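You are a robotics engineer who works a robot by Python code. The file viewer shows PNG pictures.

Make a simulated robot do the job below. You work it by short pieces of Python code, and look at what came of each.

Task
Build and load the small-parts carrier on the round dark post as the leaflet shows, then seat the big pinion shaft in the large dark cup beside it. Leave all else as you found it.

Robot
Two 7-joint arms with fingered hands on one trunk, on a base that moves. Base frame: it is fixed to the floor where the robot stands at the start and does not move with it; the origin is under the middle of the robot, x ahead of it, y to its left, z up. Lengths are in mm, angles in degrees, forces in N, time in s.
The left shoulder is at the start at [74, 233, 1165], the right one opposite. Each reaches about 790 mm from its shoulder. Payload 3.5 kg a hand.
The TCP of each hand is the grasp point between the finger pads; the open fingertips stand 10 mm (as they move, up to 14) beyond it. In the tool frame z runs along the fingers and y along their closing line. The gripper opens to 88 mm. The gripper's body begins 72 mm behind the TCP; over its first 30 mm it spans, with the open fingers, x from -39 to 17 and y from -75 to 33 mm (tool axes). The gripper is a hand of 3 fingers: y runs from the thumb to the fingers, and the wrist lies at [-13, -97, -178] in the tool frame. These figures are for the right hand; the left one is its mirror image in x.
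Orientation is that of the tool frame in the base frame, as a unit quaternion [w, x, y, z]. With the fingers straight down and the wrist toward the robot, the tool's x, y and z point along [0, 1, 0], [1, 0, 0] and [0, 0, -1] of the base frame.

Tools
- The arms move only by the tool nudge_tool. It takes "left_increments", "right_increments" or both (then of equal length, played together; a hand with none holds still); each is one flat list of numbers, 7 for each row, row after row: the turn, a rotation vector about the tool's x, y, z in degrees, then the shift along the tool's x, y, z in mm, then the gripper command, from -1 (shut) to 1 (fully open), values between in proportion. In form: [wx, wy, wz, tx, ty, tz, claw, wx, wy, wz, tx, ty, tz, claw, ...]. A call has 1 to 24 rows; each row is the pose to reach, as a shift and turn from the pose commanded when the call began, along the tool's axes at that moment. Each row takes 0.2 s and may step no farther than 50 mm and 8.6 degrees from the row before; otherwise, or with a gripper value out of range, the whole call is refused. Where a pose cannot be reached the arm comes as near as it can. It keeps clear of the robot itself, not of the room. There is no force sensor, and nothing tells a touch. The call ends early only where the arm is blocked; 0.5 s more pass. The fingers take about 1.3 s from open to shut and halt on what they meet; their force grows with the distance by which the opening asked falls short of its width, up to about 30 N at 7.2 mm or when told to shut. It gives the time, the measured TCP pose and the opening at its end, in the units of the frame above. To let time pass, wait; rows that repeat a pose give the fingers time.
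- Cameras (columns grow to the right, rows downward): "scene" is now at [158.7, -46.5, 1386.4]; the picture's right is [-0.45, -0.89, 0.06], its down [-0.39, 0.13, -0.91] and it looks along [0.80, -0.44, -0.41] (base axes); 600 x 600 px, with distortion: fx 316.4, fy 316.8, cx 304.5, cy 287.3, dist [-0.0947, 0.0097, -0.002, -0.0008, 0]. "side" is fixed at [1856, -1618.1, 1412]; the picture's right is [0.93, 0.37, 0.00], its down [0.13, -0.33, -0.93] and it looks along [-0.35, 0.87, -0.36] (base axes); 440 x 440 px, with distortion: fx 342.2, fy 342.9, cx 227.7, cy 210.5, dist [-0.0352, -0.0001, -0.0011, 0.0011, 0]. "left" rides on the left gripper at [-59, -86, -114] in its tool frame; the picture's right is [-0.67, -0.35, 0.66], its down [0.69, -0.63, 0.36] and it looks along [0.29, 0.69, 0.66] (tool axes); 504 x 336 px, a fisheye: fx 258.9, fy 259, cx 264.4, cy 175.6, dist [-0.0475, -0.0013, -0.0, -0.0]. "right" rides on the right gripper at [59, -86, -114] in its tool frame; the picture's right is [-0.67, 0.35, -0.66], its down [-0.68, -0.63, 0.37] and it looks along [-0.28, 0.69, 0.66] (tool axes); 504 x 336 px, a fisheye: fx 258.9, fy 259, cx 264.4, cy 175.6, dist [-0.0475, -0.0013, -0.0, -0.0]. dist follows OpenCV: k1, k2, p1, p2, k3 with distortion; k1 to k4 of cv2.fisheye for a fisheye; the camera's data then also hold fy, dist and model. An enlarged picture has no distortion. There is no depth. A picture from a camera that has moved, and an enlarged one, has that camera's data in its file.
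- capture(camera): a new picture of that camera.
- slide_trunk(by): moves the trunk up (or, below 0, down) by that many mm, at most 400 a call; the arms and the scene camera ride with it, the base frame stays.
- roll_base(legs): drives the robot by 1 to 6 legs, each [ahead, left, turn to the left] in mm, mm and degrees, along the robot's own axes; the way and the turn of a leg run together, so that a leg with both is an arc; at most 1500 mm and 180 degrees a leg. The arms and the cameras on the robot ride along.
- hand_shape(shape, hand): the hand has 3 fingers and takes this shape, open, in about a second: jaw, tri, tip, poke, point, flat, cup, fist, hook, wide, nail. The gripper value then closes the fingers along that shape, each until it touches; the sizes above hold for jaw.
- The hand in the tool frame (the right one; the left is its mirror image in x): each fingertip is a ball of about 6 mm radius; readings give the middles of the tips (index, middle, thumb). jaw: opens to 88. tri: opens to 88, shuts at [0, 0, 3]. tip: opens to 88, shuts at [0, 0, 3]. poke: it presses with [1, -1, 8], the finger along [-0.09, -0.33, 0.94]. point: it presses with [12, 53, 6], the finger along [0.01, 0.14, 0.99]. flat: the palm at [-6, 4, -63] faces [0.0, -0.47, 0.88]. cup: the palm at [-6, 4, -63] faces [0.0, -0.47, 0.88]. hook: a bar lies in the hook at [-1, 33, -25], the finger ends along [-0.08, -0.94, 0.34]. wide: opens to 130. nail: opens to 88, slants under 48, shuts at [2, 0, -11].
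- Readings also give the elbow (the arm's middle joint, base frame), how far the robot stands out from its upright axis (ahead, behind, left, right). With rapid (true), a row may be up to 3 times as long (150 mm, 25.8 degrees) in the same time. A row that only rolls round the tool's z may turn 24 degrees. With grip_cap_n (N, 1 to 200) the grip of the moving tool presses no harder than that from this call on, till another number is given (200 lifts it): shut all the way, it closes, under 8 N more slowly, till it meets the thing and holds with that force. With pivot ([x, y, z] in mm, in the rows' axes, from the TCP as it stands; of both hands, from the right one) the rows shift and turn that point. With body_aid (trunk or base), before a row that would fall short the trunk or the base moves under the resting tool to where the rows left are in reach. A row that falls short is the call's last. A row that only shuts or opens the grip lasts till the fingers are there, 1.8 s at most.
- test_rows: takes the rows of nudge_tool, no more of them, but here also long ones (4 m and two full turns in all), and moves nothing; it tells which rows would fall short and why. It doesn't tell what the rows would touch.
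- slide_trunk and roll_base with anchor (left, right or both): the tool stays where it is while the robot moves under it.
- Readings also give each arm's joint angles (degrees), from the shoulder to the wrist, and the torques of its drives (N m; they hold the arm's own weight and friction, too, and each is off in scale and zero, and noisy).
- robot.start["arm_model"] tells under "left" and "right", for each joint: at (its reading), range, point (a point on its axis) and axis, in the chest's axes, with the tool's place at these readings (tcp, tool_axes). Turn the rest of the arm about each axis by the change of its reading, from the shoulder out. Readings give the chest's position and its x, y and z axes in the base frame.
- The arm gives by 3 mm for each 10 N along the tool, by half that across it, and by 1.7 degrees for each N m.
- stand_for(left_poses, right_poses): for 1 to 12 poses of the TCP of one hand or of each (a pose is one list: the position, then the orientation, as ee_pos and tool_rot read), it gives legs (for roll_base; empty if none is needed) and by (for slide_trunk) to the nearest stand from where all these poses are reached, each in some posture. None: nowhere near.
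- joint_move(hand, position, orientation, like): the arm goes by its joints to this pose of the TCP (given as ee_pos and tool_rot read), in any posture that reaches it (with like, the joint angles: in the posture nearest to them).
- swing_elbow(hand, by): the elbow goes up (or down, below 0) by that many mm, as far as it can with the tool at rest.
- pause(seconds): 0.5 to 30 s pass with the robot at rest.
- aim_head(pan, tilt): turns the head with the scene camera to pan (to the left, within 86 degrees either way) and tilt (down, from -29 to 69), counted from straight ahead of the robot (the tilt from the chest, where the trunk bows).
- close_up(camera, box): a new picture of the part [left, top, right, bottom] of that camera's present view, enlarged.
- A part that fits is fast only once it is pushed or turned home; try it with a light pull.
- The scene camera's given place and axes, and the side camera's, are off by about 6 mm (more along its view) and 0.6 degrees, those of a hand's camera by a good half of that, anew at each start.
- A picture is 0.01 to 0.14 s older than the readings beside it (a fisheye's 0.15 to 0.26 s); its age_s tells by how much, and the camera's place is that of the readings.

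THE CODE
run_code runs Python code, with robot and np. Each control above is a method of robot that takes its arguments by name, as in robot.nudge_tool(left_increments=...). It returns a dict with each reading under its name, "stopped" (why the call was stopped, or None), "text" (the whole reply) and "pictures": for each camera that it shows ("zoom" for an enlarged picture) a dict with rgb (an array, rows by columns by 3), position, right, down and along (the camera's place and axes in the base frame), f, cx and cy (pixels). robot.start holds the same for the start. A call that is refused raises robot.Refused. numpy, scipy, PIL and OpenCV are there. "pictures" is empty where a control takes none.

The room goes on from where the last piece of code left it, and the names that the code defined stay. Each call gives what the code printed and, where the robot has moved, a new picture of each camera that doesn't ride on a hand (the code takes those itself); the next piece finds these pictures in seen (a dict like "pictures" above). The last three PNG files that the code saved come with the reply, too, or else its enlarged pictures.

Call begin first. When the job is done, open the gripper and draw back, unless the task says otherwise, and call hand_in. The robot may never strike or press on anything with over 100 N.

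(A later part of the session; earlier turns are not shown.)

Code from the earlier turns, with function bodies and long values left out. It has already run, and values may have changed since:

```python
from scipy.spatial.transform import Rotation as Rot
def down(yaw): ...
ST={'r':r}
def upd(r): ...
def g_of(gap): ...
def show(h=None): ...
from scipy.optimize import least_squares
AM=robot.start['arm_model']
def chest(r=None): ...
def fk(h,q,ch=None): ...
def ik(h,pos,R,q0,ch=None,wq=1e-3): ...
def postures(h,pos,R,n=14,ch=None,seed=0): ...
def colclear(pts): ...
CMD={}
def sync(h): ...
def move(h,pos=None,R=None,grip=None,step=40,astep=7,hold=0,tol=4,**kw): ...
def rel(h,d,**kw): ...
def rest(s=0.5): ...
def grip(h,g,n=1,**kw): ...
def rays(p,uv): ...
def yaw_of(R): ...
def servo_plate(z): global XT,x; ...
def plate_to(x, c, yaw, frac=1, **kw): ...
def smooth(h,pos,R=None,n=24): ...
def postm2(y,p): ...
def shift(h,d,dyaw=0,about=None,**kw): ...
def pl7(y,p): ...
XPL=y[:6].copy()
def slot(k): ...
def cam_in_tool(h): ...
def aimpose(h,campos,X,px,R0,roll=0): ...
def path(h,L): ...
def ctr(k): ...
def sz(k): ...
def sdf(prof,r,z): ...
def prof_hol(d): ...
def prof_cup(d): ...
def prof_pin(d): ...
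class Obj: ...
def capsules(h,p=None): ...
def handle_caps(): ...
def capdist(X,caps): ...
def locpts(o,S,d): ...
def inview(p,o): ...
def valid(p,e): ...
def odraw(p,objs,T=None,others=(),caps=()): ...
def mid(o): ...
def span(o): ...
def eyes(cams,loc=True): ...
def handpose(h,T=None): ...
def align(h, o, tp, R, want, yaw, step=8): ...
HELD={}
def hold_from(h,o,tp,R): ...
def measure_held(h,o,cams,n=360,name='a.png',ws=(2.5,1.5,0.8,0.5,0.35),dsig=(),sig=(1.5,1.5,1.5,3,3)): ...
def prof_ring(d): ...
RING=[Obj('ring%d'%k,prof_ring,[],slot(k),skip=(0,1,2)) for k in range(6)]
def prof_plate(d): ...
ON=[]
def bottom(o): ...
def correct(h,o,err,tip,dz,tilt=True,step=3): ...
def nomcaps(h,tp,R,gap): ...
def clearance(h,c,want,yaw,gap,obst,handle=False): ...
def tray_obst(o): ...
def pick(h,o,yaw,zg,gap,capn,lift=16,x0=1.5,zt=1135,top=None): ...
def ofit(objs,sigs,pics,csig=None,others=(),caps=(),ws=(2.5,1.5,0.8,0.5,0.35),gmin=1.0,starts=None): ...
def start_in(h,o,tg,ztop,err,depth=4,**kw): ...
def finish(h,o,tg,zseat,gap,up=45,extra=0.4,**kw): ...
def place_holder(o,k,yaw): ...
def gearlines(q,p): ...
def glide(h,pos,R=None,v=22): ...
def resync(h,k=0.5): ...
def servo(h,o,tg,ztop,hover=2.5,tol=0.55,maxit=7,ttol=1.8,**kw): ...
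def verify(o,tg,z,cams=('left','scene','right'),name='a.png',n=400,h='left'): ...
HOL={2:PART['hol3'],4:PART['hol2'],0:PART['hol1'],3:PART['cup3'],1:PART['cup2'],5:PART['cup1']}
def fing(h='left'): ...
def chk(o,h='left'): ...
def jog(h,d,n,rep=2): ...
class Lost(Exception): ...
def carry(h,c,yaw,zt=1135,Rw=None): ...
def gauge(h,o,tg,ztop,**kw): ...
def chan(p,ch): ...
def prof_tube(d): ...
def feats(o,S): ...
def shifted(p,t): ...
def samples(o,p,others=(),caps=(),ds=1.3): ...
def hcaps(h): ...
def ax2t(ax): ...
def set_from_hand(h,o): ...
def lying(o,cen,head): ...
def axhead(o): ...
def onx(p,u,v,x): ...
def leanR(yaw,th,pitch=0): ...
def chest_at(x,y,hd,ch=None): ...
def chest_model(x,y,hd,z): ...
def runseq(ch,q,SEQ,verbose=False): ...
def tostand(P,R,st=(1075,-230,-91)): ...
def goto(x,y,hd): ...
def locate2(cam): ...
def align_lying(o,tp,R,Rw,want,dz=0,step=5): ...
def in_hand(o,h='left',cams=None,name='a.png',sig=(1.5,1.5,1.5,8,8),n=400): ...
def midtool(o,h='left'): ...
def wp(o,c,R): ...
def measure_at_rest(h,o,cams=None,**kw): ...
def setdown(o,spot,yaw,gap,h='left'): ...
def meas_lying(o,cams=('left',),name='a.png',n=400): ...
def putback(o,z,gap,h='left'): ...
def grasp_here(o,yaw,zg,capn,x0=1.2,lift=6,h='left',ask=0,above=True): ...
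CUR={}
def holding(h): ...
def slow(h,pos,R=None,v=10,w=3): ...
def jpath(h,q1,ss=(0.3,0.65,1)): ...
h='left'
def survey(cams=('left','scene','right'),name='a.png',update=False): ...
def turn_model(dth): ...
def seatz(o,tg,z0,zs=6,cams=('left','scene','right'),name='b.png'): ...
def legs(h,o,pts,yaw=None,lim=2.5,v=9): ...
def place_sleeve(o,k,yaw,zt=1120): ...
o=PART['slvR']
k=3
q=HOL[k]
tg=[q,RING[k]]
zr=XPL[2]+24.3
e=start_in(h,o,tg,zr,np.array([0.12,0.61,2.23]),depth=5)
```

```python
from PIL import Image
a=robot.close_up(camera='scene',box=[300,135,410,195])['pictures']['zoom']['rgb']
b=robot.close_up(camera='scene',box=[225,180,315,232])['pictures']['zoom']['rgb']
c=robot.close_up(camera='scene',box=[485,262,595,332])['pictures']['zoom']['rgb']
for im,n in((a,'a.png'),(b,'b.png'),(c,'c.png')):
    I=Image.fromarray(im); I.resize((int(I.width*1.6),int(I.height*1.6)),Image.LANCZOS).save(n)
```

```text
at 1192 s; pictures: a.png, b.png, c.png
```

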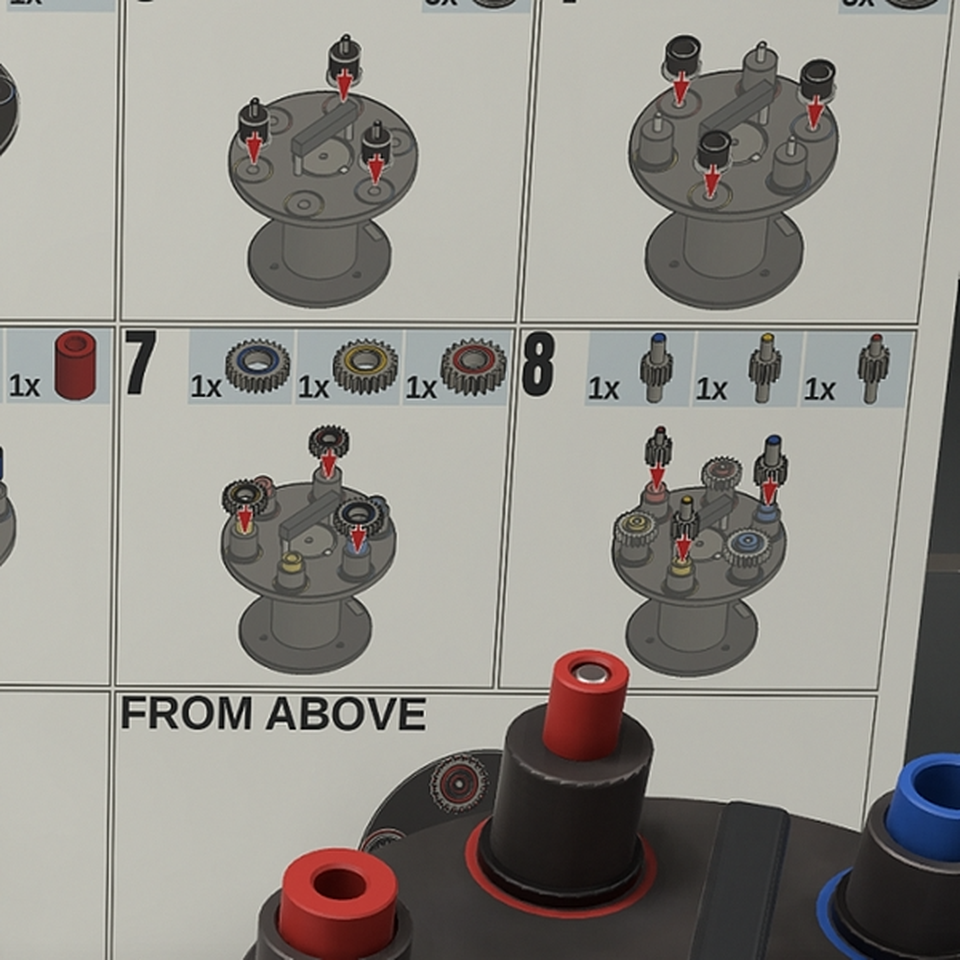

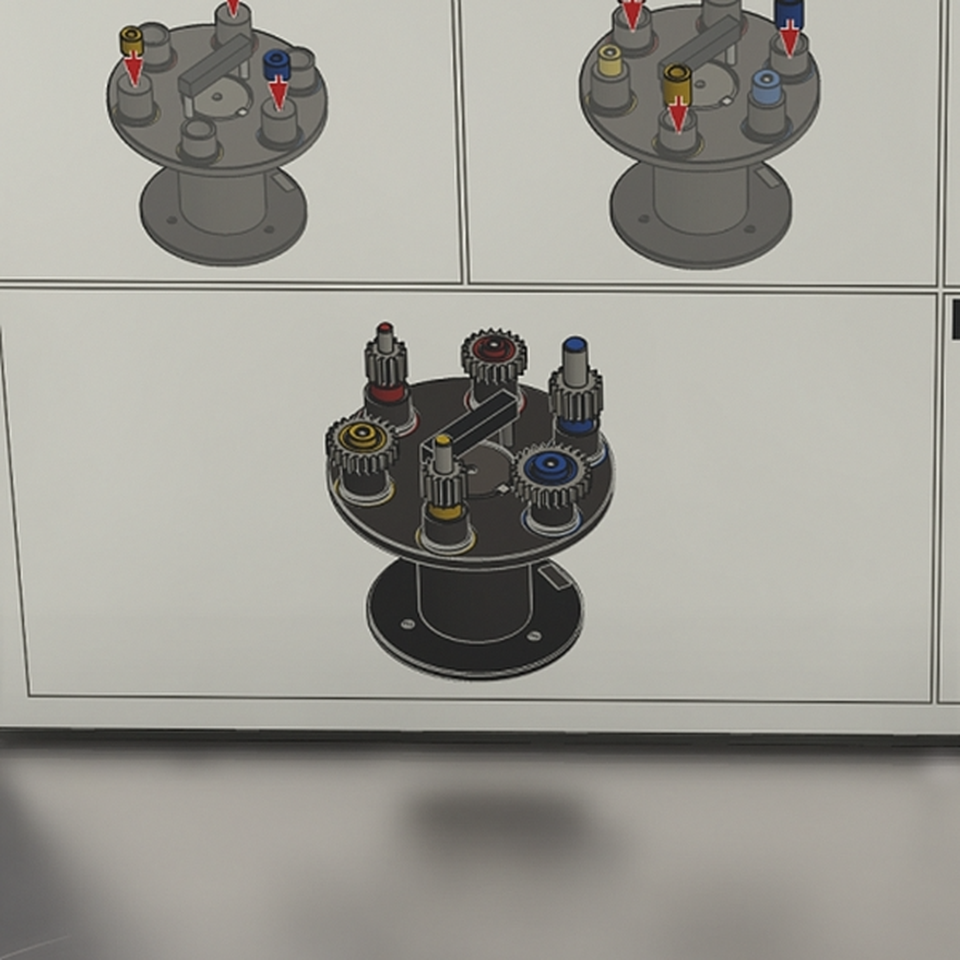

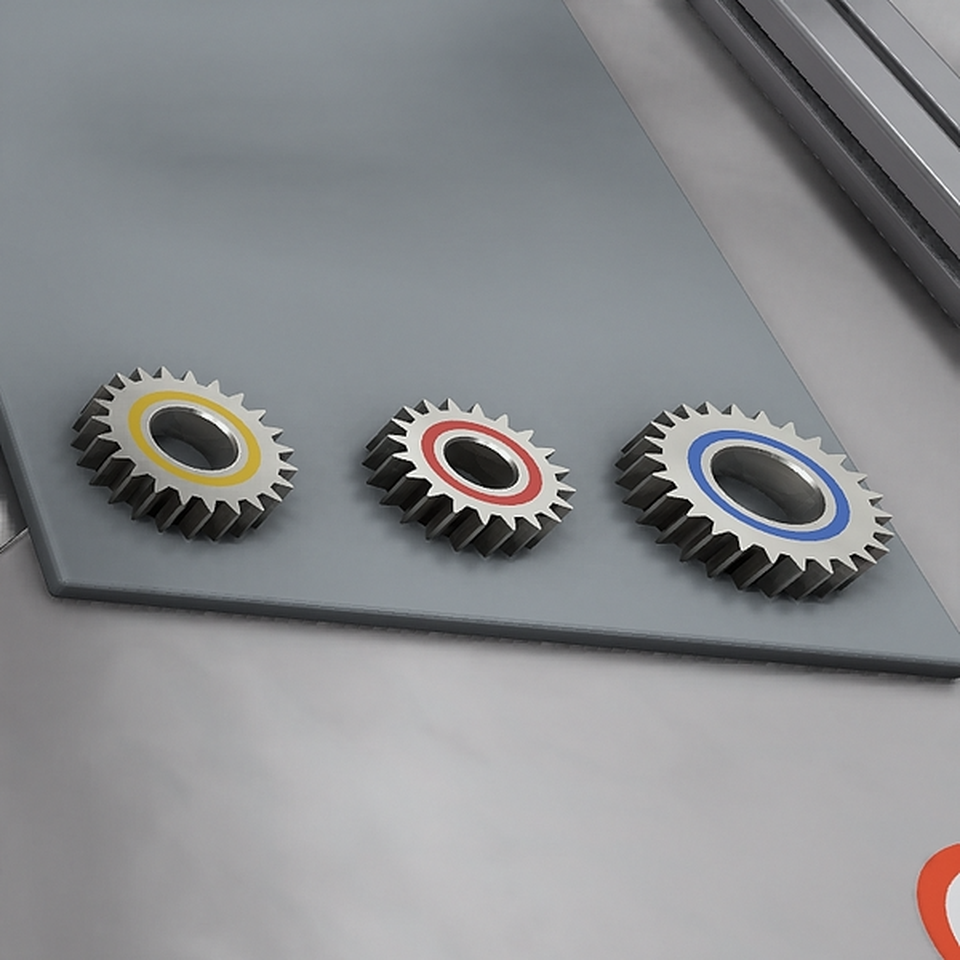

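```python
print(robot.start['arm_model']['right']['range'])
for yw in (20,35,50):
    print('yaw',yw)
    path('right',[((1600,-1060,1120),yw),((1542,-1089,1000),yw),((1542,-1089,920),yw),((1534,-1159,920),yw),((1525,-1228,920),yw),((1525,-1228,1000),yw),((1545,-1000,1110),yw),((1562,-881,1075),yw),((1531,-753,1075),yw),((1659,-790,1075),yw)])
```

```text
[[-66.0, 170.0], [-23.0, 147.0], [-147.0, 147.0], [2.0, 144.0], [-164.0, 164.0], [-164.0, 164.0], [-172.0, 172.0]]
yaw 20
[ 1600 -1060  1120] {'clear': -7, 'endclear': -7, 'err': np.float64(0.1), 'q': array([  69.,   84.,  -47.,   90., -108.,   77.,  161.]), 'elbow': array([ 1245., -1186.,  1235.])}
[ 1542 -1089  1000] {'clear': -66, 'endclear': -66, 'err': np.float64(0.0), 'q': array([  45.,   93.,  -45.,  103., -100.,   51.,  169.]), 'elbow': array([ 1182., -1211.,  1222.])}
[ 1542 -1089   920] {'clear': -65, 'endclear': -59, 'err': np.float64(0.0), 'q': array([  37.,   86.,  -47.,   99., -107.,   43.,  172.]), 'elbow': array([ 1190., -1210.,  1179.])}
[ 1534 -1159   920] {'clear': -74, 'endclear': -74, 'err': np.float64(0.0), 'q': array([ 32.,  89., -42.,  89., -88.,  42., 150.]), 'elbow': array([ 1174., -1215.,  1185.])}
[ 1525 -1228   920] {'clear': -75, 'endclear': -75, 'err': np.float64(0.0), 'q': array([ 28.,  88., -38.,  76., -76.,  49., 128.]), 'elbow': array([ 1168., -1216.,  1178.])}
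[ 1525 -1228  1000] {'clear': -75, 'endclear': -75, 'err': np.float64(0.0), 'q': array([ 32.,  96., -36.,  79., -76.,  56., 130.]), 'elbow': array([ 1160., -1216.,  1221.])}
[ 1545 -1000  1110] {'clear': -75, 'endclear': -18, 'err': np.float64(0.1), 'q': array([  50.,   79.,  -21.,  109., -126.,   91.,  172.]), 'elbow': array([ 1235., -1193.,  1183.])}
[1562 -881 1075] {'clear': 0, 'endclear': 76, 'err': np.float64(0.0), 'q': array([  54.,   50.,  -21.,  113., -160.,  114.,  172.]), 'elbow': array([ 1319., -1110.,  1097.])}
[1531 -753 1075] {'clear': 88, 'endclear': 132, 'err': np.float64(53.8), 'q': array([  65.,   38.,  -29.,  108., -164.,  121.,  172.]), 'elbow': array([ 1369., -1039.,  1105.])}
[1659 -790 1075] {'clear': 135, 'endclear': 149, 'err': np.float64(45.0), 'q': array([  71.,   34.,  -32.,   84., -164.,  104.,  172.]), 'elbow': array([ 1386., -1011.,  1123.])}
yaw 35
[ 1600 -1060  1120] {'clear': 2, 'endclear': 2, 'err': np.float64(0.1), 'q': array([ 69.,  82., -46.,  83., -98.,  80., 139.]), 'elbow': array([ 1254., -1182.,  1231.])}
[ 1542 -1089  1000] {'clear': -59, 'endclear': -59, 'err': np.float64(0.0), 'q': array([ 44.,  91., -43.,  96., -87.,  57., 141.]), 'elbow': array([ 1190., -1210.,  1210.])}
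[ 1542 -1089   920] {'clear': -58, 'endclear': -53, 'err': np.float64(0.0), 'q': array([ 38.,  84., -46.,  93., -89.,  48., 140.]), 'elbow': array([ 1197., -1207.,  1172.])}
[ 1534 -1159   920] {'clear': -64, 'endclear': -64, 'err': np.float64(0.0), 'q': array([ 34.,  86., -42.,  82., -77.,  53., 120.]), 'elbow': array([ 1185., -1211.,  1173.])}
[ 1525 -1228   920] {'clear': -65, 'endclear': -62, 'err': np.float64(0.0), 'q': array([ 33.,  84., -40.,  67., -71.,  62., 102.]), 'elbow': array([ 1187., -1210.,  1167.])}
[ 1525 -1228  1000] {'clear': -69, 'endclear': -69, 'err': np.float64(0.0), 'q': array([ 38.,  92., -39.,  71., -73.,  70., 105.]), 'elbow': array([ 1179., -1213.,  1208.])}
[ 1545 -1000  1110] {'clear': -74, 'endclear': -28, 'err': np.float64(0.0), 'q': array([  62.,   88.,  -41.,  105., -101.,   74.,  157.]), 'elbow': array([ 1223., -1197.,  1233.])}
[1562 -881 1075] {'clear': -18, 'endclear': 50, 'err': np.float64(0.1), 'q': array([  61.,   64.,  -36.,  109., -130.,   88.,  172.]), 'elbow': array([ 1304., -1146.,  1160.])}
[1531 -753 1075] {'clear': 64, 'endclear': 132, 'err': np.float64(0.0), 'q': array([  63.,   37.,  -31.,  114., -163.,  116.,  172.]), 'elbow': array([ 1365., -1038.,  1093.])}
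[1659 -790 1075] {'clear': 133, 'endclear': 150, 'err': np.float64(0.0), 'q': array([  69.,   32.,  -27.,   80., -156.,  102.,  155.]), 'elbow': array([ 1385., -1008.,  1116.])}
yaw 50
[ 1600 -1060  1120] {'clear': 17, 'endclear': 17, 'err': np.float64(0.1), 'q': array([ 72.,  79., -48.,  75., -93.,  89., 116.]), 'elbow': array([ 1270., -1173.,  1228.])}
[ 1542 -1089  1000] {'clear': -46, 'endclear': -46, 'err': np.float64(0.0), 'q': array([ 46.,  87., -43.,  89., -81.,  67., 116.]), 'elbow': array([ 1205., -1206.,  1199.])}
[ 1542 -1089   920] {'clear': -45, 'endclear': -40, 'err': np.float64(0.0), 'q': array([ 40.,  81., -45.,  85., -81.,  59., 113.]), 'elbow': array([ 1211., -1202.,  1160.])}
[ 1534 -1159   920] {'clear': -47, 'endclear': -47, 'err': np.float64(0.0), 'q': array([ 38.,  82., -43.,  73., -75.,  67.,  96.]), 'elbow': array([ 1204., -1204.,  1162.])}
[ 1525 -1228   920] {'clear': -46, 'endclear': -37, 'err': np.float64(0.0), 'q': array([ 41.,  80., -44.,  56., -74.,  79.,  79.]), 'elbow': array([ 1214., -1200.,  1157.])}
[ 1525 -1228  1000] {'clear': -45, 'endclear': -45, 'err': np.float64(0.0), 'q': array([ 46.,  87., -44.,  60., -76.,  86.,  82.]), 'elbow': array([ 1206., -1205.,  1197.])}
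[ 1545 -1000  1110] {'clear': -56, 'endclear': -18, 'err': np.float64(0.0), 'q': array([ 63.,  85., -42.,  98., -92.,  79., 135.]), 'elbow': array([ 1234., -1192.,  1229.])}
[1562 -881 1075] {'clear': -9, 'endclear': 45, 'err': np.float64(0.0), 'q': array([  70.,   70.,  -48.,  104., -108.,   75.,  157.]), 'elbow': array([ 1300., -1153.,  1199.])}
[1531 -753 1075] {'clear': 53, 'endclear': 112, 'err': np.float64(0.0), 'q': array([  70.,   49.,  -42.,  110., -134.,   92.,  172.]), 'elbow': array([ 1362., -1076.,  1149.])}
[1659 -790 1075] {'clear': 114, 'endclear': 139, 'err': np.float64(0.0), 'q': array([  77.,   42.,  -43.,   75., -126.,   86.,  147.]), 'elbow': array([ 1386., -1035.,  1165.])}
at 1192 s; pictures: none, as the robot has not moved
```

```python
rg=np.array(AM['right']['range'])
for X in [(1542,-1089,921),(1525,-1228,921)]:
    for yw in (-30,0,20,35,50):
        P=postures('right',X,down(yw),n=30)
        P=[(round(colclear(fk('right',q)[2])),round(m),np.round(q),np.round(el)) for m,q,el in P if m>3]
        P.sort(key=lambda a:-a[0])
        print(X,yw)
        for a in P[:4]: print('    ',a)
```

```text
(1542, -1089, 921) -30
     (182, 12, array([108.,  -7., 135., 110., -30., -57., -59.]), array([1389., -797., 1217.]))
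     (182, 12, array([108.,  -7., 135., 110., 120.,  56.,  90.]), array([1389., -799., 1220.]))
     (181, 10, array([100., -13., 124., 110., 118.,  65.,  97.]), array([1380., -783., 1174.]))
     (176, 16, array([  40.,   -7.,   45.,  110.,   15., -111.,   22.]), array([1275., -883.,  947.]))
(1542, -1089, 921) 0
     (182, 6, array([110.,   7., 141., 106., -29., -74., -89.]), array([1405., -862., 1252.]))
     (181, 18, array([ 96.,  -5., 121., 106., 111.,  92.,  58.]), array([1397., -827., 1167.]))
     (179, 12, array([  80.,  -11.,  101.,  107.,    2., -106.,  -47.]), array([1374., -823., 1090.]))
     (178, 11, array([  65.,  -12.,   83.,  107.,   16., -116.,  -30.]), array([1348., -840., 1032.]))
(1542, -1089, 921) 20
     (182, 14, array([103.,   8., 133., 100., -25., -95., -89.]), array([1410., -877., 1219.]))
     (181, 21, array([ 98.,   3., 126., 100.,  99., 103.,  35.]), array([1408., -865., 1189.]))
     (179, 18, array([  80.,   -5.,  103.,  100.,    9., -122.,  -56.]), array([1387., -855., 1098.]))
     (151, 16, array([ 37.,   9.,  46.,  99., 148., 134.,  82.]), array([1275., -969.,  949.]))
(1542, -1089, 921) 35
     (181, 28, array([ 92.,   5., 119.,  93.,  90., 119.,  20.]), array([1408., -882., 1163.]))
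     (181, 20, array([  98.,    8.,  127.,   93.,  -21., -110.,  -89.]), array([1412., -890., 1195.]))
     (180, 24, array([  84.,    1.,  108.,   94.,    6., -129.,  -66.]), array([1398., -878., 1121.]))
     (154, 16, array([  42.,   10.,   51.,   93.,   78., -148.,   -4.]), array([1295., -970.,  965.]))
(1542, -1089, 921) 50
     (180, 31, array([ 89.,   8., 116.,  86.,  80., 130.,   5.]), array([1408., -901., 1154.]))
     (180, 29, array([  86.,    6.,  111.,   86.,    2., -135.,  -75.]), array([1405., -899., 1137.]))
     (180, 25, array([  83.,    5.,  108.,   86.,    8., -139.,  -70.]), array([1401., -899., 1125.]))
     (176, 3, array([106.,  23., 144.,  85.,  72.,  96.,  12.]), array([1408., -945., 1257.]))
(1525, -1228, 921) -30
     (180, 30, array([ 85.,   7., 112.,  96., 115.,  80.,  89.]), array([1404., -907., 1132.]))
     (179, 27, array([ 72.,   4.,  97.,  96.,  -7., -91., -29.]), array([1382., -909., 1071.]))
     (179, 14, array([101.,  18., 133.,  95., -35., -61., -68.]), array([1412., -933., 1225.]))
     (175, 8, array([105.,  22., 139.,  95., 112.,  55.,  76.]), array([1409., -946., 1248.]))
(1525, -1228, 921) 0
     (170, 37, array([  77.,   14.,  106.,   87.,    1., -109.,  -53.]), array([1394., -955., 1105.]))
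     (170, 34, array([ 82.,  16., 113.,  87., 107., 104.,  54.]), array([1402., -957., 1133.]))
     (170, 32, array([  85.,   17.,  115.,   87.,  -11., -101.,  -64.]), array([1404., -958., 1145.]))
     (158, 7, array([102.,  32., 140.,  86., -42., -76., -90.]), array([1399., -997., 1248.]))
(1525, -1228, 921) 20
     (159, 32, array([  82.,   23.,  115.,   77.,   -7., -115.,  -70.]), array([1397., -992., 1143.]))
     (158, 38, array([ 78.,  22., 109.,  77., 100., 120.,  34.]), array([1392., -990., 1121.]))
     (158, 38, array([  78.,   22.,  109.,   77.,    1., -120.,  -65.]), array([1393., -990., 1124.]))
     (113, 30, array([  46.,   24.,   65.,   77.,   62., -134.,  -19.]), array([ 1305., -1038.,  1001.]))
(1525, -1228, 921) 35
     (147, 34, array([  79.,   28.,  113.,   68.,   -3., -125.,  -73.]), array([ 1388., -1017.,  1138.]))
     (146, 33, array([ 75.,  26., 105.,  68.,  94., 131.,  20.]), array([ 1382., -1016.,  1115.]))
     (146, 31, array([  73.,   25.,  103.,   68.,   14., -133.,  -62.]), array([ 1380., -1016.,  1108.]))
     (145, 29, array([ 71.,  25., 100.,  68.,  97., 135.,  20.]), array([ 1376., -1017.,  1099.]))
(1525, -1228, 921) 50
     (134, 32, array([  79.,   33.,  115.,   57.,   -6., -130.,  -78.]), array([ 1379., -1043.,  1145.]))
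     (134, 28, array([  75.,   31.,  108.,   57.,    7., -136.,  -71.]), array([ 1375., -1041.,  1127.]))
     (132, 24, array([ 73.,  31., 103.,  57.,  87., 140.,   6.]), array([ 1372., -1042.,  1116.]))
     (131, 21, array([ 70.,  30.,  99.,  57.,  90., 143.,   6.]), array([ 1368., -1043.,  1106.]))
at 1192 s; pictures: none, as the robot has not moved
```

```python
def armclear(pts):
    S_=np.vstack([np.linspace(pts[1],pts[3],8),np.linspace(pts[3],pts[5],8)])
    dt=np.min(np.hypot(np.maximum(1345-S_[:,0],0),np.maximum(S_[:,2]-915,0)))-65
    dc=np.min(np.hypot(np.maximum(np.hypot(S_[:,0]-1584,S_[:,1]+808)-108,0),np.maximum(S_[:,2]-1080,0)))-65
    return colclear(pts),dt,dc
def sim(h,q,L,n=5):
    rg=np.array(AM[h]['range']); p0,R0=np.array(L[0][0],float),down(L[0][1]); cl=np.full(3,1e9); mg=1e9; em=0; qs=[q]; big=0
    for pos,yw in L[1:]:
        R=down(yw); w=Rot.from_matrix(R0.T@R).as_rotvec()
        for k in range(1,n+1):
            q1,e=ik(h,p0+(np.array(pos)-p0)*k/n,R0@Rot.from_rotvec(w*k/n).as_matrix(),q,wq=0.05); big=max(big,np.abs(q1-q).max()); q=q1
            cl=np.minimum(cl,armclear(fk(h,q)[2])); em=max(em,e); mg=min(mg,np.min(np.minimum(q-rg[:,0],rg[:,1]-q)))
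            if em>2: return None
        p0,R0=np.array(pos,float),R; qs.append(q)
    return cl,mg,big,qs
import time; t0=time.time()
RES=[]
for yw in (-30,-7,20):
    P=postures('right',(1542,-1089,921),down(yw),n=24,seed=1); seen_=[]
    for m,q,el in P:
        if m<8 or min(armclear(fk('right',q)[2]))<25: continue
        if any(np.abs(q-s).max()<15 for s in seen_): continue
        seen_.append(q)
        for y2 in (yw,yw+30,yw+55):
            r=sim('right',q,[((1542,-1089,921),yw),((1545,-1040,1115),yw),((1545,-900,1115),y2),((1531,-753,1115),y2),((1531,-753,1070),y2)],n=4)
            if r: RES.append((yw,y2,r)); print(yw,y2,np.round(r[0]),round(r[1]),round(r[2]),np.round(r[3][0]),np.round(r[3][-1]),np.round(el),np.round(fk('right',r[3][-1])[2][3]))
print(time.time()-t0)
```

```text
-30 -30 [-13. 167. 107.] 12 9 [ 107.   80. -134.  110. -148.   51.  -85.] [ 131.   39. -114.  109. -118.   84.  -82.] [ 1273. -1155.  1298.] [1351. -946. 1395.]
-30 0 [-13. 167. 107.] 12 9 [ 107.   80. -134.  110. -148.   51.  -85.] [ 130.   49. -115.  116. -123.   64.  -97.] [ 1273. -1155.  1298.] [1340. -996. 1392.]
-30 25 [-13. 167. 105.] 12 15 [ 107.   80. -134.  110. -148.   51.  -85.] [ 126.   56. -115.  116. -117.   46. -120.] [ 1273. -1155.  1298.] [ 1333. -1033.  1379.]
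20 75 [178.  43.  34.] 0 20 [ 59.  -4.  75. 100. 117. 137.  51.] [140. -23. 146. 101.  69. 113.  24.] [1342. -885. 1010.] [1289. -690. 1313.]
20 75 [179. 121.  31.] 0 26 [  74.   -6.   94.  100.   19. -128.  -46.] [ 140.  -23.  146.  101.  -37. -113.  -82.] [1375. -860. 1068.] [1289. -690. 1313.]
22.01021122932434
at 1192 s; pictures: none, as the robot has not moved
```

```python
def swivel(h,q,ch=None):
    pts=fk(h,q,ch)[2]; S,El,W=pts[1],pts[3],pts[5]; a=(W-S)/np.linalg.norm(W-S); dn=np.array([0,0,-1.]); dn=dn-a*(dn@a); dn/=np.linalg.norm(dn)
    out=np.cross(dn,a)*(1 if h=='right' else -1); v=El-S
    return np.degrees(np.arctan2(v@out,v@dn))
def ik_sw(h,pos,R,psi,q0,ch=None):
    rg=np.array(AM[h]['range']).astype(float); lo=rg[:,0].copy(); hi=rg[:,1].copy(); lo[[4,6]]=-400; hi[[4,6]]=400; lo[:3]-=40; hi[:3]+=40
    def f(q):
        p,Rr,_=fk(h,q,ch); return np.r_[p-pos,5*np.degrees(Rot.from_matrix(Rr@R.T).as_rotvec()),2*((swivel(h,q,ch)-psi+180)%360-180)]
    s=least_squares(f,np.clip(q0,lo+.01,hi-.01),bounds=(lo,hi),max_nfev=40); q=s.x.copy(); q[[4,6]]=(q[[4,6]]+180)%360-180
    return q,np.linalg.norm(s.fun),np.min(np.minimum(q-rg[:,0],rg[:,1]-q))
print('now',swivel('right',np.array(ST['r']['right_joint angles'])))
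def table(X,yw,q0,psis=(100,80,60,40,20,0,-20)):
    q=np.array(q0,float); s=''
    for psi in psis:
        q,e,m=ik_sw('right',np.array(X,float),down(yw),psi,q); c=armclear(fk('right',q)[2])
        s+='\n   psi %4d e %.0f m %4d clr %s q %s el %s'%(psi,e,m,np.round(c),np.round(q),np.round(fk('right',q)[2][3]))
    print(X,yw,s)
for yw in (25,45):
    for X in [(1542,-1089,921),(1525,-1228,921),(1560,-1010,1115)]: table(X,yw,[40,84,-46,93,-89,48,140])
```

```text
now 72.85955651163661
(1542, -1089, 921) 25 
   psi  100 e 0 m   10 clr [-58. 119. 184.] q [  37.   86.  -46.   97. -100.   44.  161.] el [ 1192. -1209.  1177.]
   psi   80 e 0 m   18 clr [-63. 119. 184.] q [  22.   73.  -19.   97. -117.   62.  154.] el [ 1179. -1201.  1108.]
   psi   60 e 0 m   28 clr [-58.  95. 184.] q [  19.   59.   -2.   96. -134.   80.  143.] el [ 1179. -1174.  1045.]
   psi   40 e 0 m   12 clr [-23.  64. 184.] q [  20.   44.   11.   96. -152.   98.  129.] el [ 1193. -1130.   993.]
   psi   20 e 0 m   -8 clr [ 37.  37. 184.] q [  24.   30.   23.   97. -172.  114.  112.] el [ 1218. -1075.   959.]
   psi    0 e 0 m    0 clr [106.  17. 176.] q [ 31.  18.  36.  97. 164. 129.  91.] el [ 1252. -1014.   947.]
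   psi  -20 e 0 m   23 clr [161.   5. 144.] q [ 41.   7.  51.  98. 140. 140.  68.] el [1291. -956.  958.]
(1525, -1228, 921) 25 
   psi  100 e 0 m   52 clr [-75. 119. 321.] q [ 27.  86. -35.  73. -76.  54. 119.] el [ 1172. -1214.  1169.]
   psi   80 e 0 m   52 clr [-72. 119. 321.] q [ 19.  75. -11.  73. -99.  68. 120.] el [ 1165. -1207.  1117.]
   psi   60 e 0 m   43 clr [-65. 107. 321.] q [  18.   64.    6.   73. -121.   83.  115.] el [ 1172. -1188.  1069.]
   psi   40 e 0 m   21 clr [-43.  86. 314.] q [  21.   52.   21.   73. -142.   98.  106.] el [ 1191. -1160.  1029.]
   psi   20 e 0 m    0 clr [  1.  65. 295.] q [  27.   42.   34.   73. -165.  113.   93.] el [ 1221. -1125.  1003.]
   psi    0 e 0 m   -6 clr [ 53.  46. 256.] q [ 35.  33.  48.  74. 171. 126.  76.] el [ 1258. -1087.   993.]
   psi  -20 e 0 m   18 clr [102.  34. 202.] q [ 44.  26.  62.  74. 146. 136.  58.] el [ 1298. -1051.  1003.]
(1560, -1010, 1115) 25 
   psi  100 e 0 m    0 clr [-27. 309. 206.] q [ 91.  93. -78. 105. -95.  61. 171.] el [ 1219. -1187.  1288.]
   psi   80 e 0 m    6 clr [-18. 251. 206.] q [  57.   83.  -32.  103. -114.   82.  166.] el [ 1235. -1193.  1211.]
   psi   60 e 0 m   16 clr [  7. 179. 206.] q [  48.   68.  -10.  103. -134.  103.  155.] el [ 1259. -1175.  1144.]
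   psi   40 e 0 m    5 clr [ 46. 118. 196.] q [  47.   53.    3.  103. -159.  125.  138.] el [ 1289. -1136.  1089.]
   psi   20 e 0 m   -3 clr [ 93.  76. 169.] q [ 49.  38.  15. 103. 167. 152. 110.] el [ 1320. -1080.  1053.]
   psi    0 e 21 m    0 clr [122.  59. 145.] q [ 51.  29.  23. 102. 146. 164.  91.] el [ 1334. -1041.  1038.]
   psi  -20 e 49 m    0 clr [150.  49. 114.] q [ 54.  20.  30. 101. 133. 164.  80.] el [1347. -995. 1029.]
(1542, -1089, 921) 45 
   psi  100 e 0 m   50 clr [-43. 119. 200.] q [ 43.  84. -51.  88. -79.  52. 121.] el [ 1208. -1204.  1175.]
   psi   80 e 0 m   51 clr [-49. 119. 200.] q [  28.   73.  -23.   87. -101.   69.  121.] el [ 1197. -1197.  1112.]
   psi   60 e 0 m   42 clr [-38.  95. 200.] q [  24.   59.   -4.   87. -122.   87.  115.] el [ 1199. -1172.  1054.]
   psi   40 e 0 m   20 clr [-11.  65. 200.] q [  25.   46.   10.   87. -143.  105.  104.] el [ 1212. -1133.  1007.]
   psi   20 e 0 m   -3 clr [ 41.  38. 200.] q [  28.   33.   23.   87. -167.  123.   88.] el [ 1237. -1083.   975.]
   psi    0 e 0 m    0 clr [103.  17. 184.] q [ 35.  21.  37.  88. 164. 141.  65.] el [ 1269. -1029.   964.]
   psi  -20 e 0 m    5 clr [151.   7. 146.] q [ 44.  12.  52.  88. 130. 159.  37.] el [1305. -977.  975.]
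(1525, -1228, 921) 45 
   psi  100 e 0 m   57 clr [-46. 119. 333.] q [ 39.  82. -46.  60. -70.  72.  86.] el [ 1205. -1204.  1165.]
   psi   80 e 0 m   57 clr [-48. 119. 333.] q [ 30.  74. -20.  59. -93.  83.  88.] el [ 1200. -1199.  1123.]
   psi   60 e 0 m   47 clr [-37. 113. 327.] q [  27.   64.   -0.   59. -116.   96.   85.] el [ 1206. -1184.  1084.]
   psi   40 e 0 m   24 clr [-15.  94. 313.] q [  29.   55.   16.   59. -140.  110.   77.] el [ 1221. -1161.  1053.]
   psi   20 e 0 m   -1 clr [ 16.  76. 291.] q [  33.   46.   31.   60. -165.  124.   65.] el [ 1245. -1134.  1032.]
   psi    0 e 0 m   -3 clr [ 54.  62. 255.] q [ 40.  38.  46.  60. 167. 137.  50.] el [ 1275. -1104.  1024.]
   psi  -20 e 0 m   16 clr [ 91.  58. 212.] q [ 48.  32.  62.  60. 139. 148.  32.] el [ 1307. -1075.  1032.]
(1560, -1010, 1115) 45 
   psi  100 e 0 m   34 clr [-18. 308. 216.] q [ 91.  90. -79.  96. -78.  65. 138.] el [ 1230. -1183.  1286.]
   psi   80 e 0 m   33 clr [ -9. 251. 216.] q [  60.   82.  -35.   95. -100.   83.  138.] el [ 1244. -1189.  1214.]
   psi   60 e 0 m   40 clr [ 13. 183. 216.] q [  51.   68.  -13.   95. -121.  103.  132.] el [ 1266. -1173.  1150.]
   psi   40 e 0 m   17 clr [ 49. 127. 204.] q [  49.   54.    2.   94. -146.  125.  119.] el [ 1294. -1137.  1100.]
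   psi   20 e 0 m  -14 clr [ 91.  88. 176.] q [ 51.  40.  15.  95. 179. 152.  93.] el [ 1324. -1085.  1066.]
   psi    0 e 24 m    0 clr [113.  74. 157.] q [ 53.  33.  22.  94. 160. 164.  78.] el [ 1335. -1057.  1054.]
   psi  -20 e 57 m    0 clr [129.  66. 140.] q [ 54.  28.  27.  93. 153. 164.  72.] el [ 1343. -1033.  1046.]
at 1192 s; pictures: none, as the robot has not moved
```

```python
c_,A_=chest(); print(c_,np.round(A_,2))
def table(X,yw,q0,psis,ch):
    q=np.array(q0,float); s=''
    for psi in psis:
        q,e,m=ik_sw('right',np.array(X,float),down(yw),psi,q,ch); c=armclear(fk('right',q,ch)[2])
        s+='\n   psi %4d e %.0f m %4d clr %s q %s el %s'%(psi,e,m,np.round(c),np.round(q),np.round(fk('right',q,ch)[2][3]))
    print(X,yw,s)
ch=(c_+[0,0,100],A_)
for X,yw in [((1542,-1089,921),20),((1525,-1228,921),20),((1525,-1228,1000),20),((1560,-1010,1115),20),((1562,-881,1070),20),((1531,-753,1070),20),((1659,-790,1070),20)]: table(X,yw,[20,60,0,96,70,-85,-20],(60,40,20,0),ch)
```

```text
[1054.5 -682.4 1191.7] [[ 1.    0.01  0.1 ]
 [-0.01  1.   -0.  ]
 [-0.1   0.    1.  ]]
(1542, -1089, 921) 20 
   psi   60 e 0 m   55 clr [-53. 119. 178.] q [ 15.  51.  -8.  89.  79. -66.   3.] el [ 1169. -1151.  1106.]
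   psi   40 e 0 m   55 clr [ -8. 103. 178.] q [ 15.  38.   7.  89.  74. -80.  -1.] el [ 1172. -1105.  1061.]
   psi   20 e 0 m   47 clr [ 49.  87. 178.] q [ 18.  25.  21.  89.  68. -93.  -6.] el [ 1189. -1050.  1032.]
   psi    0 e 0 m   35 clr [107.  77. 174.] q [  24.   12.   35.   89.   61. -104.  -13.] el [1217. -993. 1022.]
(1525, -1228, 921) 20 
   psi   60 e 0 m   62 clr [-62. 119. 314.] q [ 17.  56.   2.  65.  98. -69. -26.] el [ 1173. -1166.  1129.]
   psi   40 e 0 m   62 clr [-32. 118. 306.] q [ 19.  45.  18.  65.  88. -82. -25.] el [ 1185. -1137.  1096.]
   psi   20 e 0 m   58 clr [  9. 108. 287.] q [ 23.  36.  33.  65.  77. -94. -27.] el [ 1209. -1102.  1074.]
   psi    0 e 0 m   50 clr [ 55. 102. 255.] q [  30.   28.   49.   66.   66. -104.  -31.] el [ 1240. -1068.  1066.]
(1525, -1228, 1000) 20 
   psi   60 e 0 m   62 clr [-71. 190. 327.] q [ 16.  62.   6.  74. 102. -79. -14.] el [ 1166. -1185.  1157.]
   psi   40 e 0 m   69 clr [-47. 169. 319.] q [ 19.  50.  21.  74.  93. -93. -12.] el [ 1184. -1154.  1117.]
   psi   20 e 0 m   56 clr [  0. 146. 296.] q [  25.   40.   34.   75.   84. -108.  -13.] el [ 1213. -1117.  1090.]
   psi    0 e 0 m   44 clr [ 54. 126. 255.] q [  33.   31.   48.   75.   74. -120.  -15.] el [ 1251. -1078.  1081.]
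(1560, -1010, 1115) 20 
   psi   60 e 0 m   37 clr [-10. 225. 203.] q [ 34.  62. -10. 107.  93. -93.  39.] el [ 1234. -1170.  1183.]
   psi   40 e 0 m   37 clr [ 26. 165. 200.] q [  33.   46.    3.  107.   91. -113.   39.] el [ 1251. -1124.  1125.]
   psi   20 e 0 m   32 clr [ 81. 121. 179.] q [  36.   31.   15.  107.   89. -132.   39.] el [ 1273. -1063.  1087.]
   psi    0 e 0 m   14 clr [141. 100. 144.] q [  41.   16.   27.  107.   86. -150.   38.] el [1299. -992. 1074.]
(1562, -881, 1070) 20 
   psi   60 e 0 m   31 clr [ 50. 184. 111.] q [ 43.  50. -29. 112.  77. -94.  58.] el [ 1284. -1120.  1156.]
   psi   40 e 0 m   32 clr [ 78. 128. 105.] q [  37.   35.  -14.  112.   75. -110.   53.] el [ 1278. -1069.  1096.]
   psi   20 e 0 m   32 clr [127.  94.  92.] q [  35.   19.   -2.  112.   70. -124.   46.] el [ 1274. -1001.  1057.]
   psi    0 e 0 m   26 clr [175.  82.  79.] q [  36.    3.   10.  112.   62. -134.   36.] el [1274. -923. 1043.]
(1531, -753, 1070) 20 
   psi   60 e 0 m   28 clr [119. 175.  94.] q [  55.   38.  -44.  115.   72. -106.   82.] el [ 1340. -1049.  1155.]
   psi   40 e 0 m   29 clr [139. 116.  79.] q [  45.   24.  -30.  115.   68. -119.   74.] el [ 1315. -1003.  1093.]
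   psi   20 e 0 m   29 clr [169.  85.  70.] q [  39.    9.  -19.  114.   61. -129.   64.] el [1286. -939. 1053.]
   psi    0 e 0 m   16 clr [176.  87.  72.] q [  35.   -7.   -8.  114.   49. -133.   49.] el [1258. -865. 1039.]
(1659, -790, 1070) 20 
   psi   60 e 0 m   57 clr [138. 205.  81.] q [ 63.  35. -42.  84.  71. -86.  54.] el [ 1367. -1026.  1185.]
   psi   40 e 0 m   46 clr [154. 158.  60.] q [ 56.  24. -25.  84.  64. -98.  47.] el [1355. -988. 1138.]
   psi   20 e 0 m   34 clr [172. 128.  41.] q [  52.   12.   -9.   83.   54. -106.   39.] el [1343. -937. 1108.]
   psi    0 e 0 m   21 clr [177. 118.  31.] q [  52.   -1.    6.   83.   42. -110.   28.] el [1331. -879. 1098.]
at 1192 s; pictures: none, as the robot has not moved
```

```python
upd(robot.slide_trunk(by=100)); sync('left'); sync('right'); show()
h='right'
path(h,[((1660,-1060,1230),55)])
q0=np.array(ST['r']['right_joint angles'])
qT,e,m=ik_sw('right',np.array([1660,-1060,1230.]),down(45),45,[50,50,-10,80,90,-100,10]); print(qT,e,m,armclear(fk('right',qT)[2]))
```

```text
left [1559.9 -519.9 1227.3] yaw -22.4 z [0.001, 0.006, -1.0] gap 32.9 elbow [1312.4, -244.4, 1333.9] q [77.5, 64.6, -52.2, 107.5, 101.7, -89.5, 65.3]
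right [ 1644.1 -1024.8  1196.7] yaw 62.4 z [0.034, 0.506, -0.862] gap 20.4 elbow [1351.2, -1071.2, 1303.0] q [77.1, 49.4, -51.0, 15.1, -79.0, 115.3, 63.5]
base [1052.1, -681.4, -0.7] out [629.0, 262.0, 511.0, 568.0] chest [1032.5, -681.4, 1291.8] t 1193.5
[ 1660 -1060  1230] {'clear': 101, 'endclear': 106, 'err': np.float64(0.2), 'q': array([ 87.,  54., -63.,  27., -95., 102.,  85.]), 'elbow': array([ 1343., -1071.,  1353.])}
[  73.814   50.963  -20.17    42.053  113.478 -109.43    -9.901] 1.2212711159371293e-12 40.05265154414685 (np.float64(95.24562983953112), np.float64(323.5703484667989), np.float64(276.80562785501644))
at 1193 s; pictures: scene, side
```

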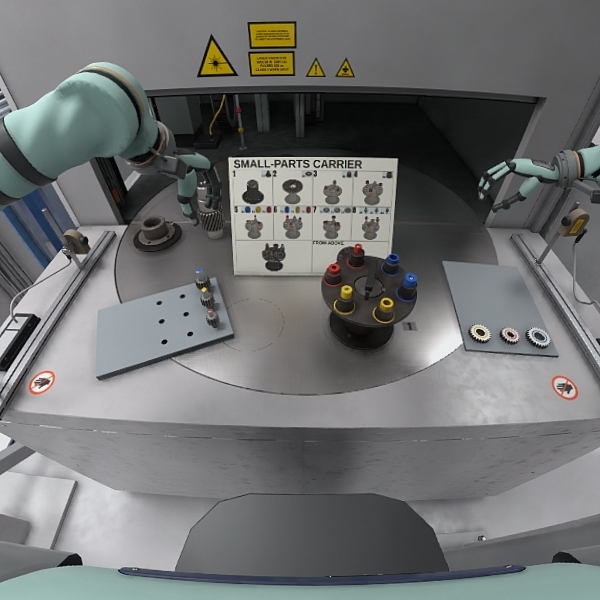

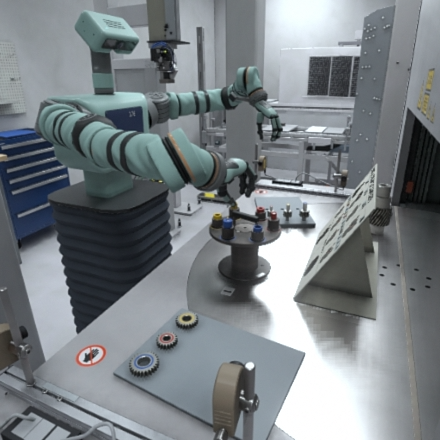

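```python
ch=chest(); print(ch[0],np.round(ch[1],2),fk('right',q0)[2][1])
for X,yw in [((1542,-1089,921),10),((1525,-1228,921),10),((1525,-1228,1000),10),((1560,-1010,1115),15),((1562,-881,1070),20),((1531,-753,1070),20),((1659,-790,1070),20)]: table(X,yw,[20,60,0,96,70,-85,-20],(40,20,0,-15),ch)
qT,e,m=ik_sw('right',np.array([1620,-1040,1230.]),down(30),25,[50,50,-10,80,90,-100,10]); print(qT,m)
for s in np.linspace(0,1,9):
    qq=q0+(qT-q0)*s; pp,Rr,pts=fk('right',qq); print(round(s,2),np.round(pp),np.round(Rr[:,2],2),np.round(pts[5]),np.round(armclear(pts)))
```

```text
[1032.5 -681.4 1291.8] [[ 1.    0.01  0.02]
 [-0.01  1.   -0.  ]
 [-0.02  0.    1.  ]] [1086.618 -916.887 1306.289]
(1542, -1089, 921) 10 
   psi   40 e 0 m   57 clr [ -3. 106. 166.] q [ 15.  37.   2.  86.  65. -76.  10.] el [ 1164. -1100.  1066.]
   psi   20 e 0 m   46 clr [ 52.  92. 166.] q [ 17.  24.  17.  87.  59. -87.   3.] el [ 1178. -1046.  1038.]
   psi    0 e 0 m   34 clr [107.  83. 165.] q [ 22.  12.  32.  87.  51. -96.  -7.] el [1203. -988. 1028.]
   psi  -15 e 0 m   26 clr [143.  82. 155.] q [  28.    3.   44.   87.   44. -100.  -15.] el [1227. -948. 1033.]
(1525, -1228, 921) 10 
   psi   40 e 0 m   61 clr [-32. 119. 298.] q [ 18.  44.  14.  64.  79. -75. -16.] el [ 1174. -1131.  1099.]
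   psi   20 e 0 m   57 clr [  8. 111. 284.] q [ 21.  35.  29.  64.  69. -86. -19.] el [ 1195. -1096.  1078.]
   psi    0 e 0 m   49 clr [ 49. 106. 258.] q [ 28.  26.  45.  65.  58. -94. -25.] el [ 1224. -1061.  1070.]
   psi  -15 e 0 m   44 clr [ 79. 106. 230.] q [ 33.  21.  58.  65.  49. -99. -31.] el [ 1250. -1036.  1074.]
(1525, -1228, 1000) 10 
   psi   40 e 0 m   70 clr [-49. 173. 311.] q [ 18.  49.  16.  74.  84. -87.  -3.] el [ 1172. -1148.  1120.]
   psi   20 e 0 m   61 clr [ -3. 152. 293.] q [  23.   38.   30.   74.   75. -100.   -6.] el [ 1200. -1111.  1093.]
   psi    0 e 0 m   51 clr [ 50. 135. 259.] q [  30.   29.   45.   74.   65. -110.  -11.] el [ 1235. -1070.  1084.]
   psi  -15 e 0 m   45 clr [ 86. 127. 223.] q [  37.   23.   56.   75.   55. -116.  -17.] el [ 1264. -1042.  1089.]
(1560, -1010, 1115) 15 
   psi   40 e 0 m   41 clr [ 22. 176. 197.] q [  33.   45.   -1.  103.   86. -111.   42.] el [ 1242. -1116.  1132.]
   psi   20 e 0 m   36 clr [ 78. 134. 180.] q [  34.   29.   12.  103.   81. -127.   39.] el [ 1261. -1056.  1095.]
   psi    0 e 0 m   23 clr [139. 114. 149.] q [  39.   15.   25.  103.   75. -141.   34.] el [1283. -987. 1083.]
   psi  -15 e 0 m   17 clr [171. 115. 123.] q [  44.    5.   35.  103.   66. -147.   26.] el [1301. -934. 1090.]
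(1562, -881, 1070) 20 
   psi   40 e 0 m   37 clr [ 76. 141. 106.] q [  36.   34.  -16.  106.   73. -107.   49.] el [ 1266. -1062.  1105.]
   psi   20 e 0 m   38 clr [125. 109.  96.] q [  34.   19.   -3.  106.   68. -120.   42.] el [1263. -997. 1068.]
   psi    0 e 0 m   25 clr [176.  98.  84.] q [  34.    3.   10.  106.   59. -128.   32.] el [1262. -923. 1055.]
   psi  -15 e 0 m   14 clr [177. 103.  77.] q [  38.   -8.   20.  106.   49. -131.   21.] el [1264. -867. 1062.]
(1531, -753, 1070) 20 
   psi   40 e 0 m   34 clr [135. 127.  84.] q [  43.   23.  -31.  109.   66. -115.   69.] el [1298. -998. 1102.]
   psi   20 e 0 m   31 clr [170. 100.  77.] q [  37.    8.  -18.  109.   59. -124.   59.] el [1272. -936. 1063.]
   psi    0 e 0 m   15 clr [177. 102.  77.] q [  33.   -7.   -7.  109.   47. -128.   45.] el [1247. -864. 1050.]
   psi  -15 e 0 m    4 clr [177. 119.  82.] q [  33.  -19.    2.  109.   35. -126.   31.] el [1229. -809. 1058.]
(1659, -790, 1070) 20 
   psi   40 e 0 m   44 clr [155. 173.  66.] q [ 55.  22. -26.  76.  62. -93.  43.] el [1341. -977. 1153.]
   psi   20 e 0 m   33 clr [174. 146.  51.] q [  52.   10.  -10.   76.   52. -101.   35.] el [1331. -931. 1126.]
   psi    0 e 0 m   21 clr [178. 138.  43.] q [  51.   -2.    6.   76.   39. -105.   24.] el [1320. -878. 1116.]
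   psi  -15 e 0 m   12 clr [178. 144.  45.] q [  53.  -10.   19.   76.   28. -105.   15.] el [1314. -838. 1122.]
[  57.968   42.782    5.676   73.724   98.946 -127.102   24.26 ] 36.89787110349249
0.0 [ 1640. -1023.  1199.] [ 0.03  0.51 -0.86] [ 1607. -1194.  1304.] [110. 322. 254.]
0.12 [ 1722. -1000.  1245.] [ 0.52  0.52 -0.68] [ 1619. -1165.  1303.] [109. 313. 242.]
0.25 [ 1783. -1013.  1316.] [ 0.84  0.38 -0.39] [ 1624. -1140.  1308.] [108. 303. 232.]
0.38 [ 1814. -1061.  1361.] [ 0.96  0.12 -0.26] [ 1624. -1118.  1318.] [106. 293. 227.]
0.5 [ 1821. -1107.  1353.] [ 0.92 -0.08 -0.39] [ 1619. -1103.  1333.] [103. 283. 225.]
0.62 [ 1805. -1117.  1307.] [ 0.75 -0.08 -0.66] [ 1608. -1093.  1351.] [101. 273. 226.]
0.75 [ 1761. -1087.  1260.] [ 0.47  0.06 -0.88] [ 1591. -1090.  1371.] [ 98. 262. 229.]
0.88 [ 1693. -1049.  1235.] [ 0.17  0.12 -0.98] [ 1570. -1092.  1390.] [ 94. 252. 233.]
1.0 [ 1620. -1040.  1230.] [-0.  0. -1.] [ 1542. -1099.  1408.] [ 90. 241. 237.]
at 1193 s; pictures: none, as the robot has not moved
```

```python
jpath('right',qT,ss=(0.2,0.4,0.6,0.8,1)); sync('right'); show()
def qr(h='right'): return np.array(ST['r'][h+'_joint angles'])
print('psi',swivel('right',qr()),armclear(fk('right',qr())[2]))
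path('right',[((1580,-1060,1100),15),((1542,-1089,1000),10),((1534,-1159,1000),10)])
```

```text
left [1560.7 -519.  1230.1] yaw -22.4 z [0.001, 0.006, -1.0] gap 32.9 elbow [1315.5, -241.6, 1335.9] q [77.6, 64.6, -52.1, 107.5, 101.7, -89.6, 65.4]
right [ 1621.1 -1041.8  1230.2] yaw 30.0 z [-0.003, -0.001, -1.0] gap 20.5 elbow [1322.4, -1088.8, 1224.7] q [57.7, 44.8, 3.4, 74.5, 100.7, -125.4, 24.7]
base [1052.1, -681.4, -0.7] out [622.0, 262.0, 510.0, 481.0] chest [1032.5, -681.5, 1292.9] t 1201.1
psi 28.097871024814303 (np.float64(83.97980444768325), np.float64(246.3673677896885), np.float64(245.7027094580484))
[ 1580 -1060  1100] {'clear': 39, 'endclear': 39, 'err': np.float64(0.0), 'q': array([  33.,   39.,    8.,   92.,   82., -111.,   28.]), 'elbow': array([ 1249., -1098.,  1121.])}
[ 1542 -1089  1000] {'clear': 9, 'endclear': 9, 'err': np.float64(0.0), 'q': array([ 19.,  34.,  12.,  95.,  70., -97.,  18.]), 'elbow': array([ 1184., -1091.,  1069.])}
[ 1534 -1159  1000] {'clear': -12, 'endclear': -12, 'err': np.float64(0.0), 'q': array([ 18.,  39.,  18.,  86.,  75., -95.,   7.]), 'elbow': array([ 1180., -1112.,  1085.])}
at 1201 s; pictures: scene, side
```

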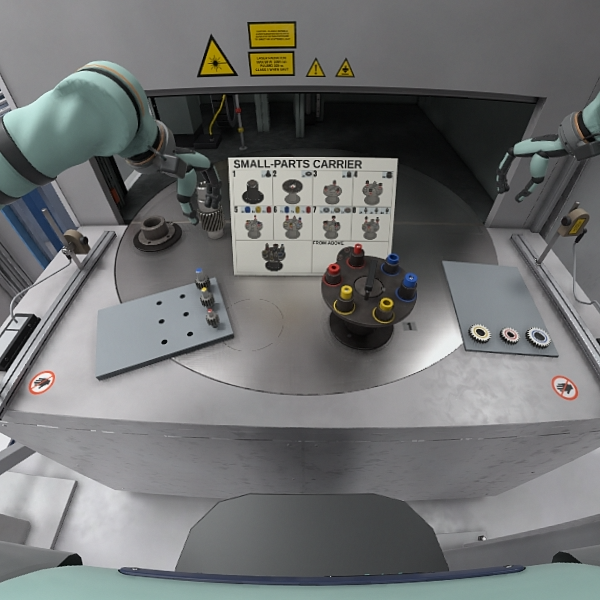

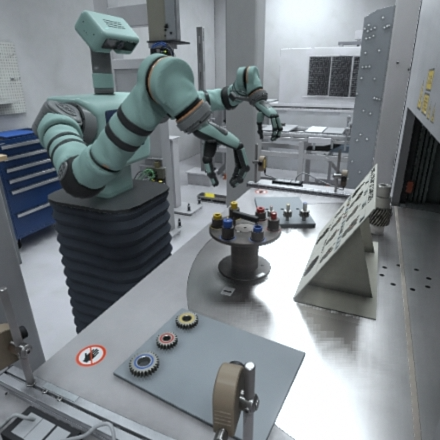

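```python
X=np.array([1590,-1060,1130.]); qT,e,m=ik_sw('right',X,down(12),-3,qr()); print(qT,m)
jpath('right',qT,ss=(0.5,1)); sync('right'); show(); print('psi',swivel('right',qr()),np.round(armclear(fk('right',qr())[2])))
path('right',[((1542,-1089,1010),10),((1542,-1089,921),10),((1534,-1159,1010),10),((1525,-1228,1000),10),((1525,-1228,921),10)])
```

```text
[  44.917   18.93    29.812   91.448   68.389 -134.922   25.141] 29.078328452221882
left [1560.4 -518.7 1230.5] yaw -22.4 z [0.002, 0.004, -1.0] gap 32.9 elbow [1311.6, -243.3, 1334.9] q [77.9, 64.7, -52.0, 107.4, 102.0, -89.8, 65.4]
right [ 1588.7 -1060.8  1128.2] yaw 12.1 z [0.0, 0.0, -1.0] gap 20.5 elbow [1302.1, -1011.0, 1113.4] q [44.0, 20.4, 28.4, 92.7, 71.4, -135.8, 27.7]
base [1052.1, -681.4, -0.7] out [590.0, 262.0, 510.0, 468.0] chest [1033.0, -681.8, 1290.8] t 1203.1
psi -0.7385310350604823 [128. 135. 164.]
[ 1542 -1089  1010] {'clear': 97, 'endclear': 97, 'err': np.float64(0.0), 'q': array([  26.,   17.,   30.,   96.,   62., -115.,   10.]), 'elbow': array([ 1224., -1011.,  1045.])}
[ 1542 -1089   921] {'clear': 93, 'endclear': 93, 'err': np.float64(0.0), 'q': array([ 20.,  14.,  28.,  87.,  53., -94.,  -4.]), 'elbow': array([ 1196., -1003.,  1027.])}
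[ 1534 -1159  1010] {'clear': 58, 'endclear': 58, 'err': np.float64(0.0), 'q': array([  26.,   25.,   35.,   88.,   67., -112.,    3.]), 'elbow': array([ 1221., -1053.,  1062.])}
[ 1525 -1228  1000] {'clear': 30, 'endclear': 30, 'err': np.float64(0.0), 'q': array([  27.,   32.,   39.,   74.,   69., -107.,   -9.]), 'elbow': array([ 1221., -1085.,  1084.])}
[ 1525 -1228   921] {'clear': 29, 'endclear': 32, 'err': np.float64(0.0), 'q': array([ 25.,  29.,  39.,  65.,  63., -91., -22.]), 'elbow': array([ 1211., -1075.,  1070.])}
at 1203 s; pictures: scene, side
```

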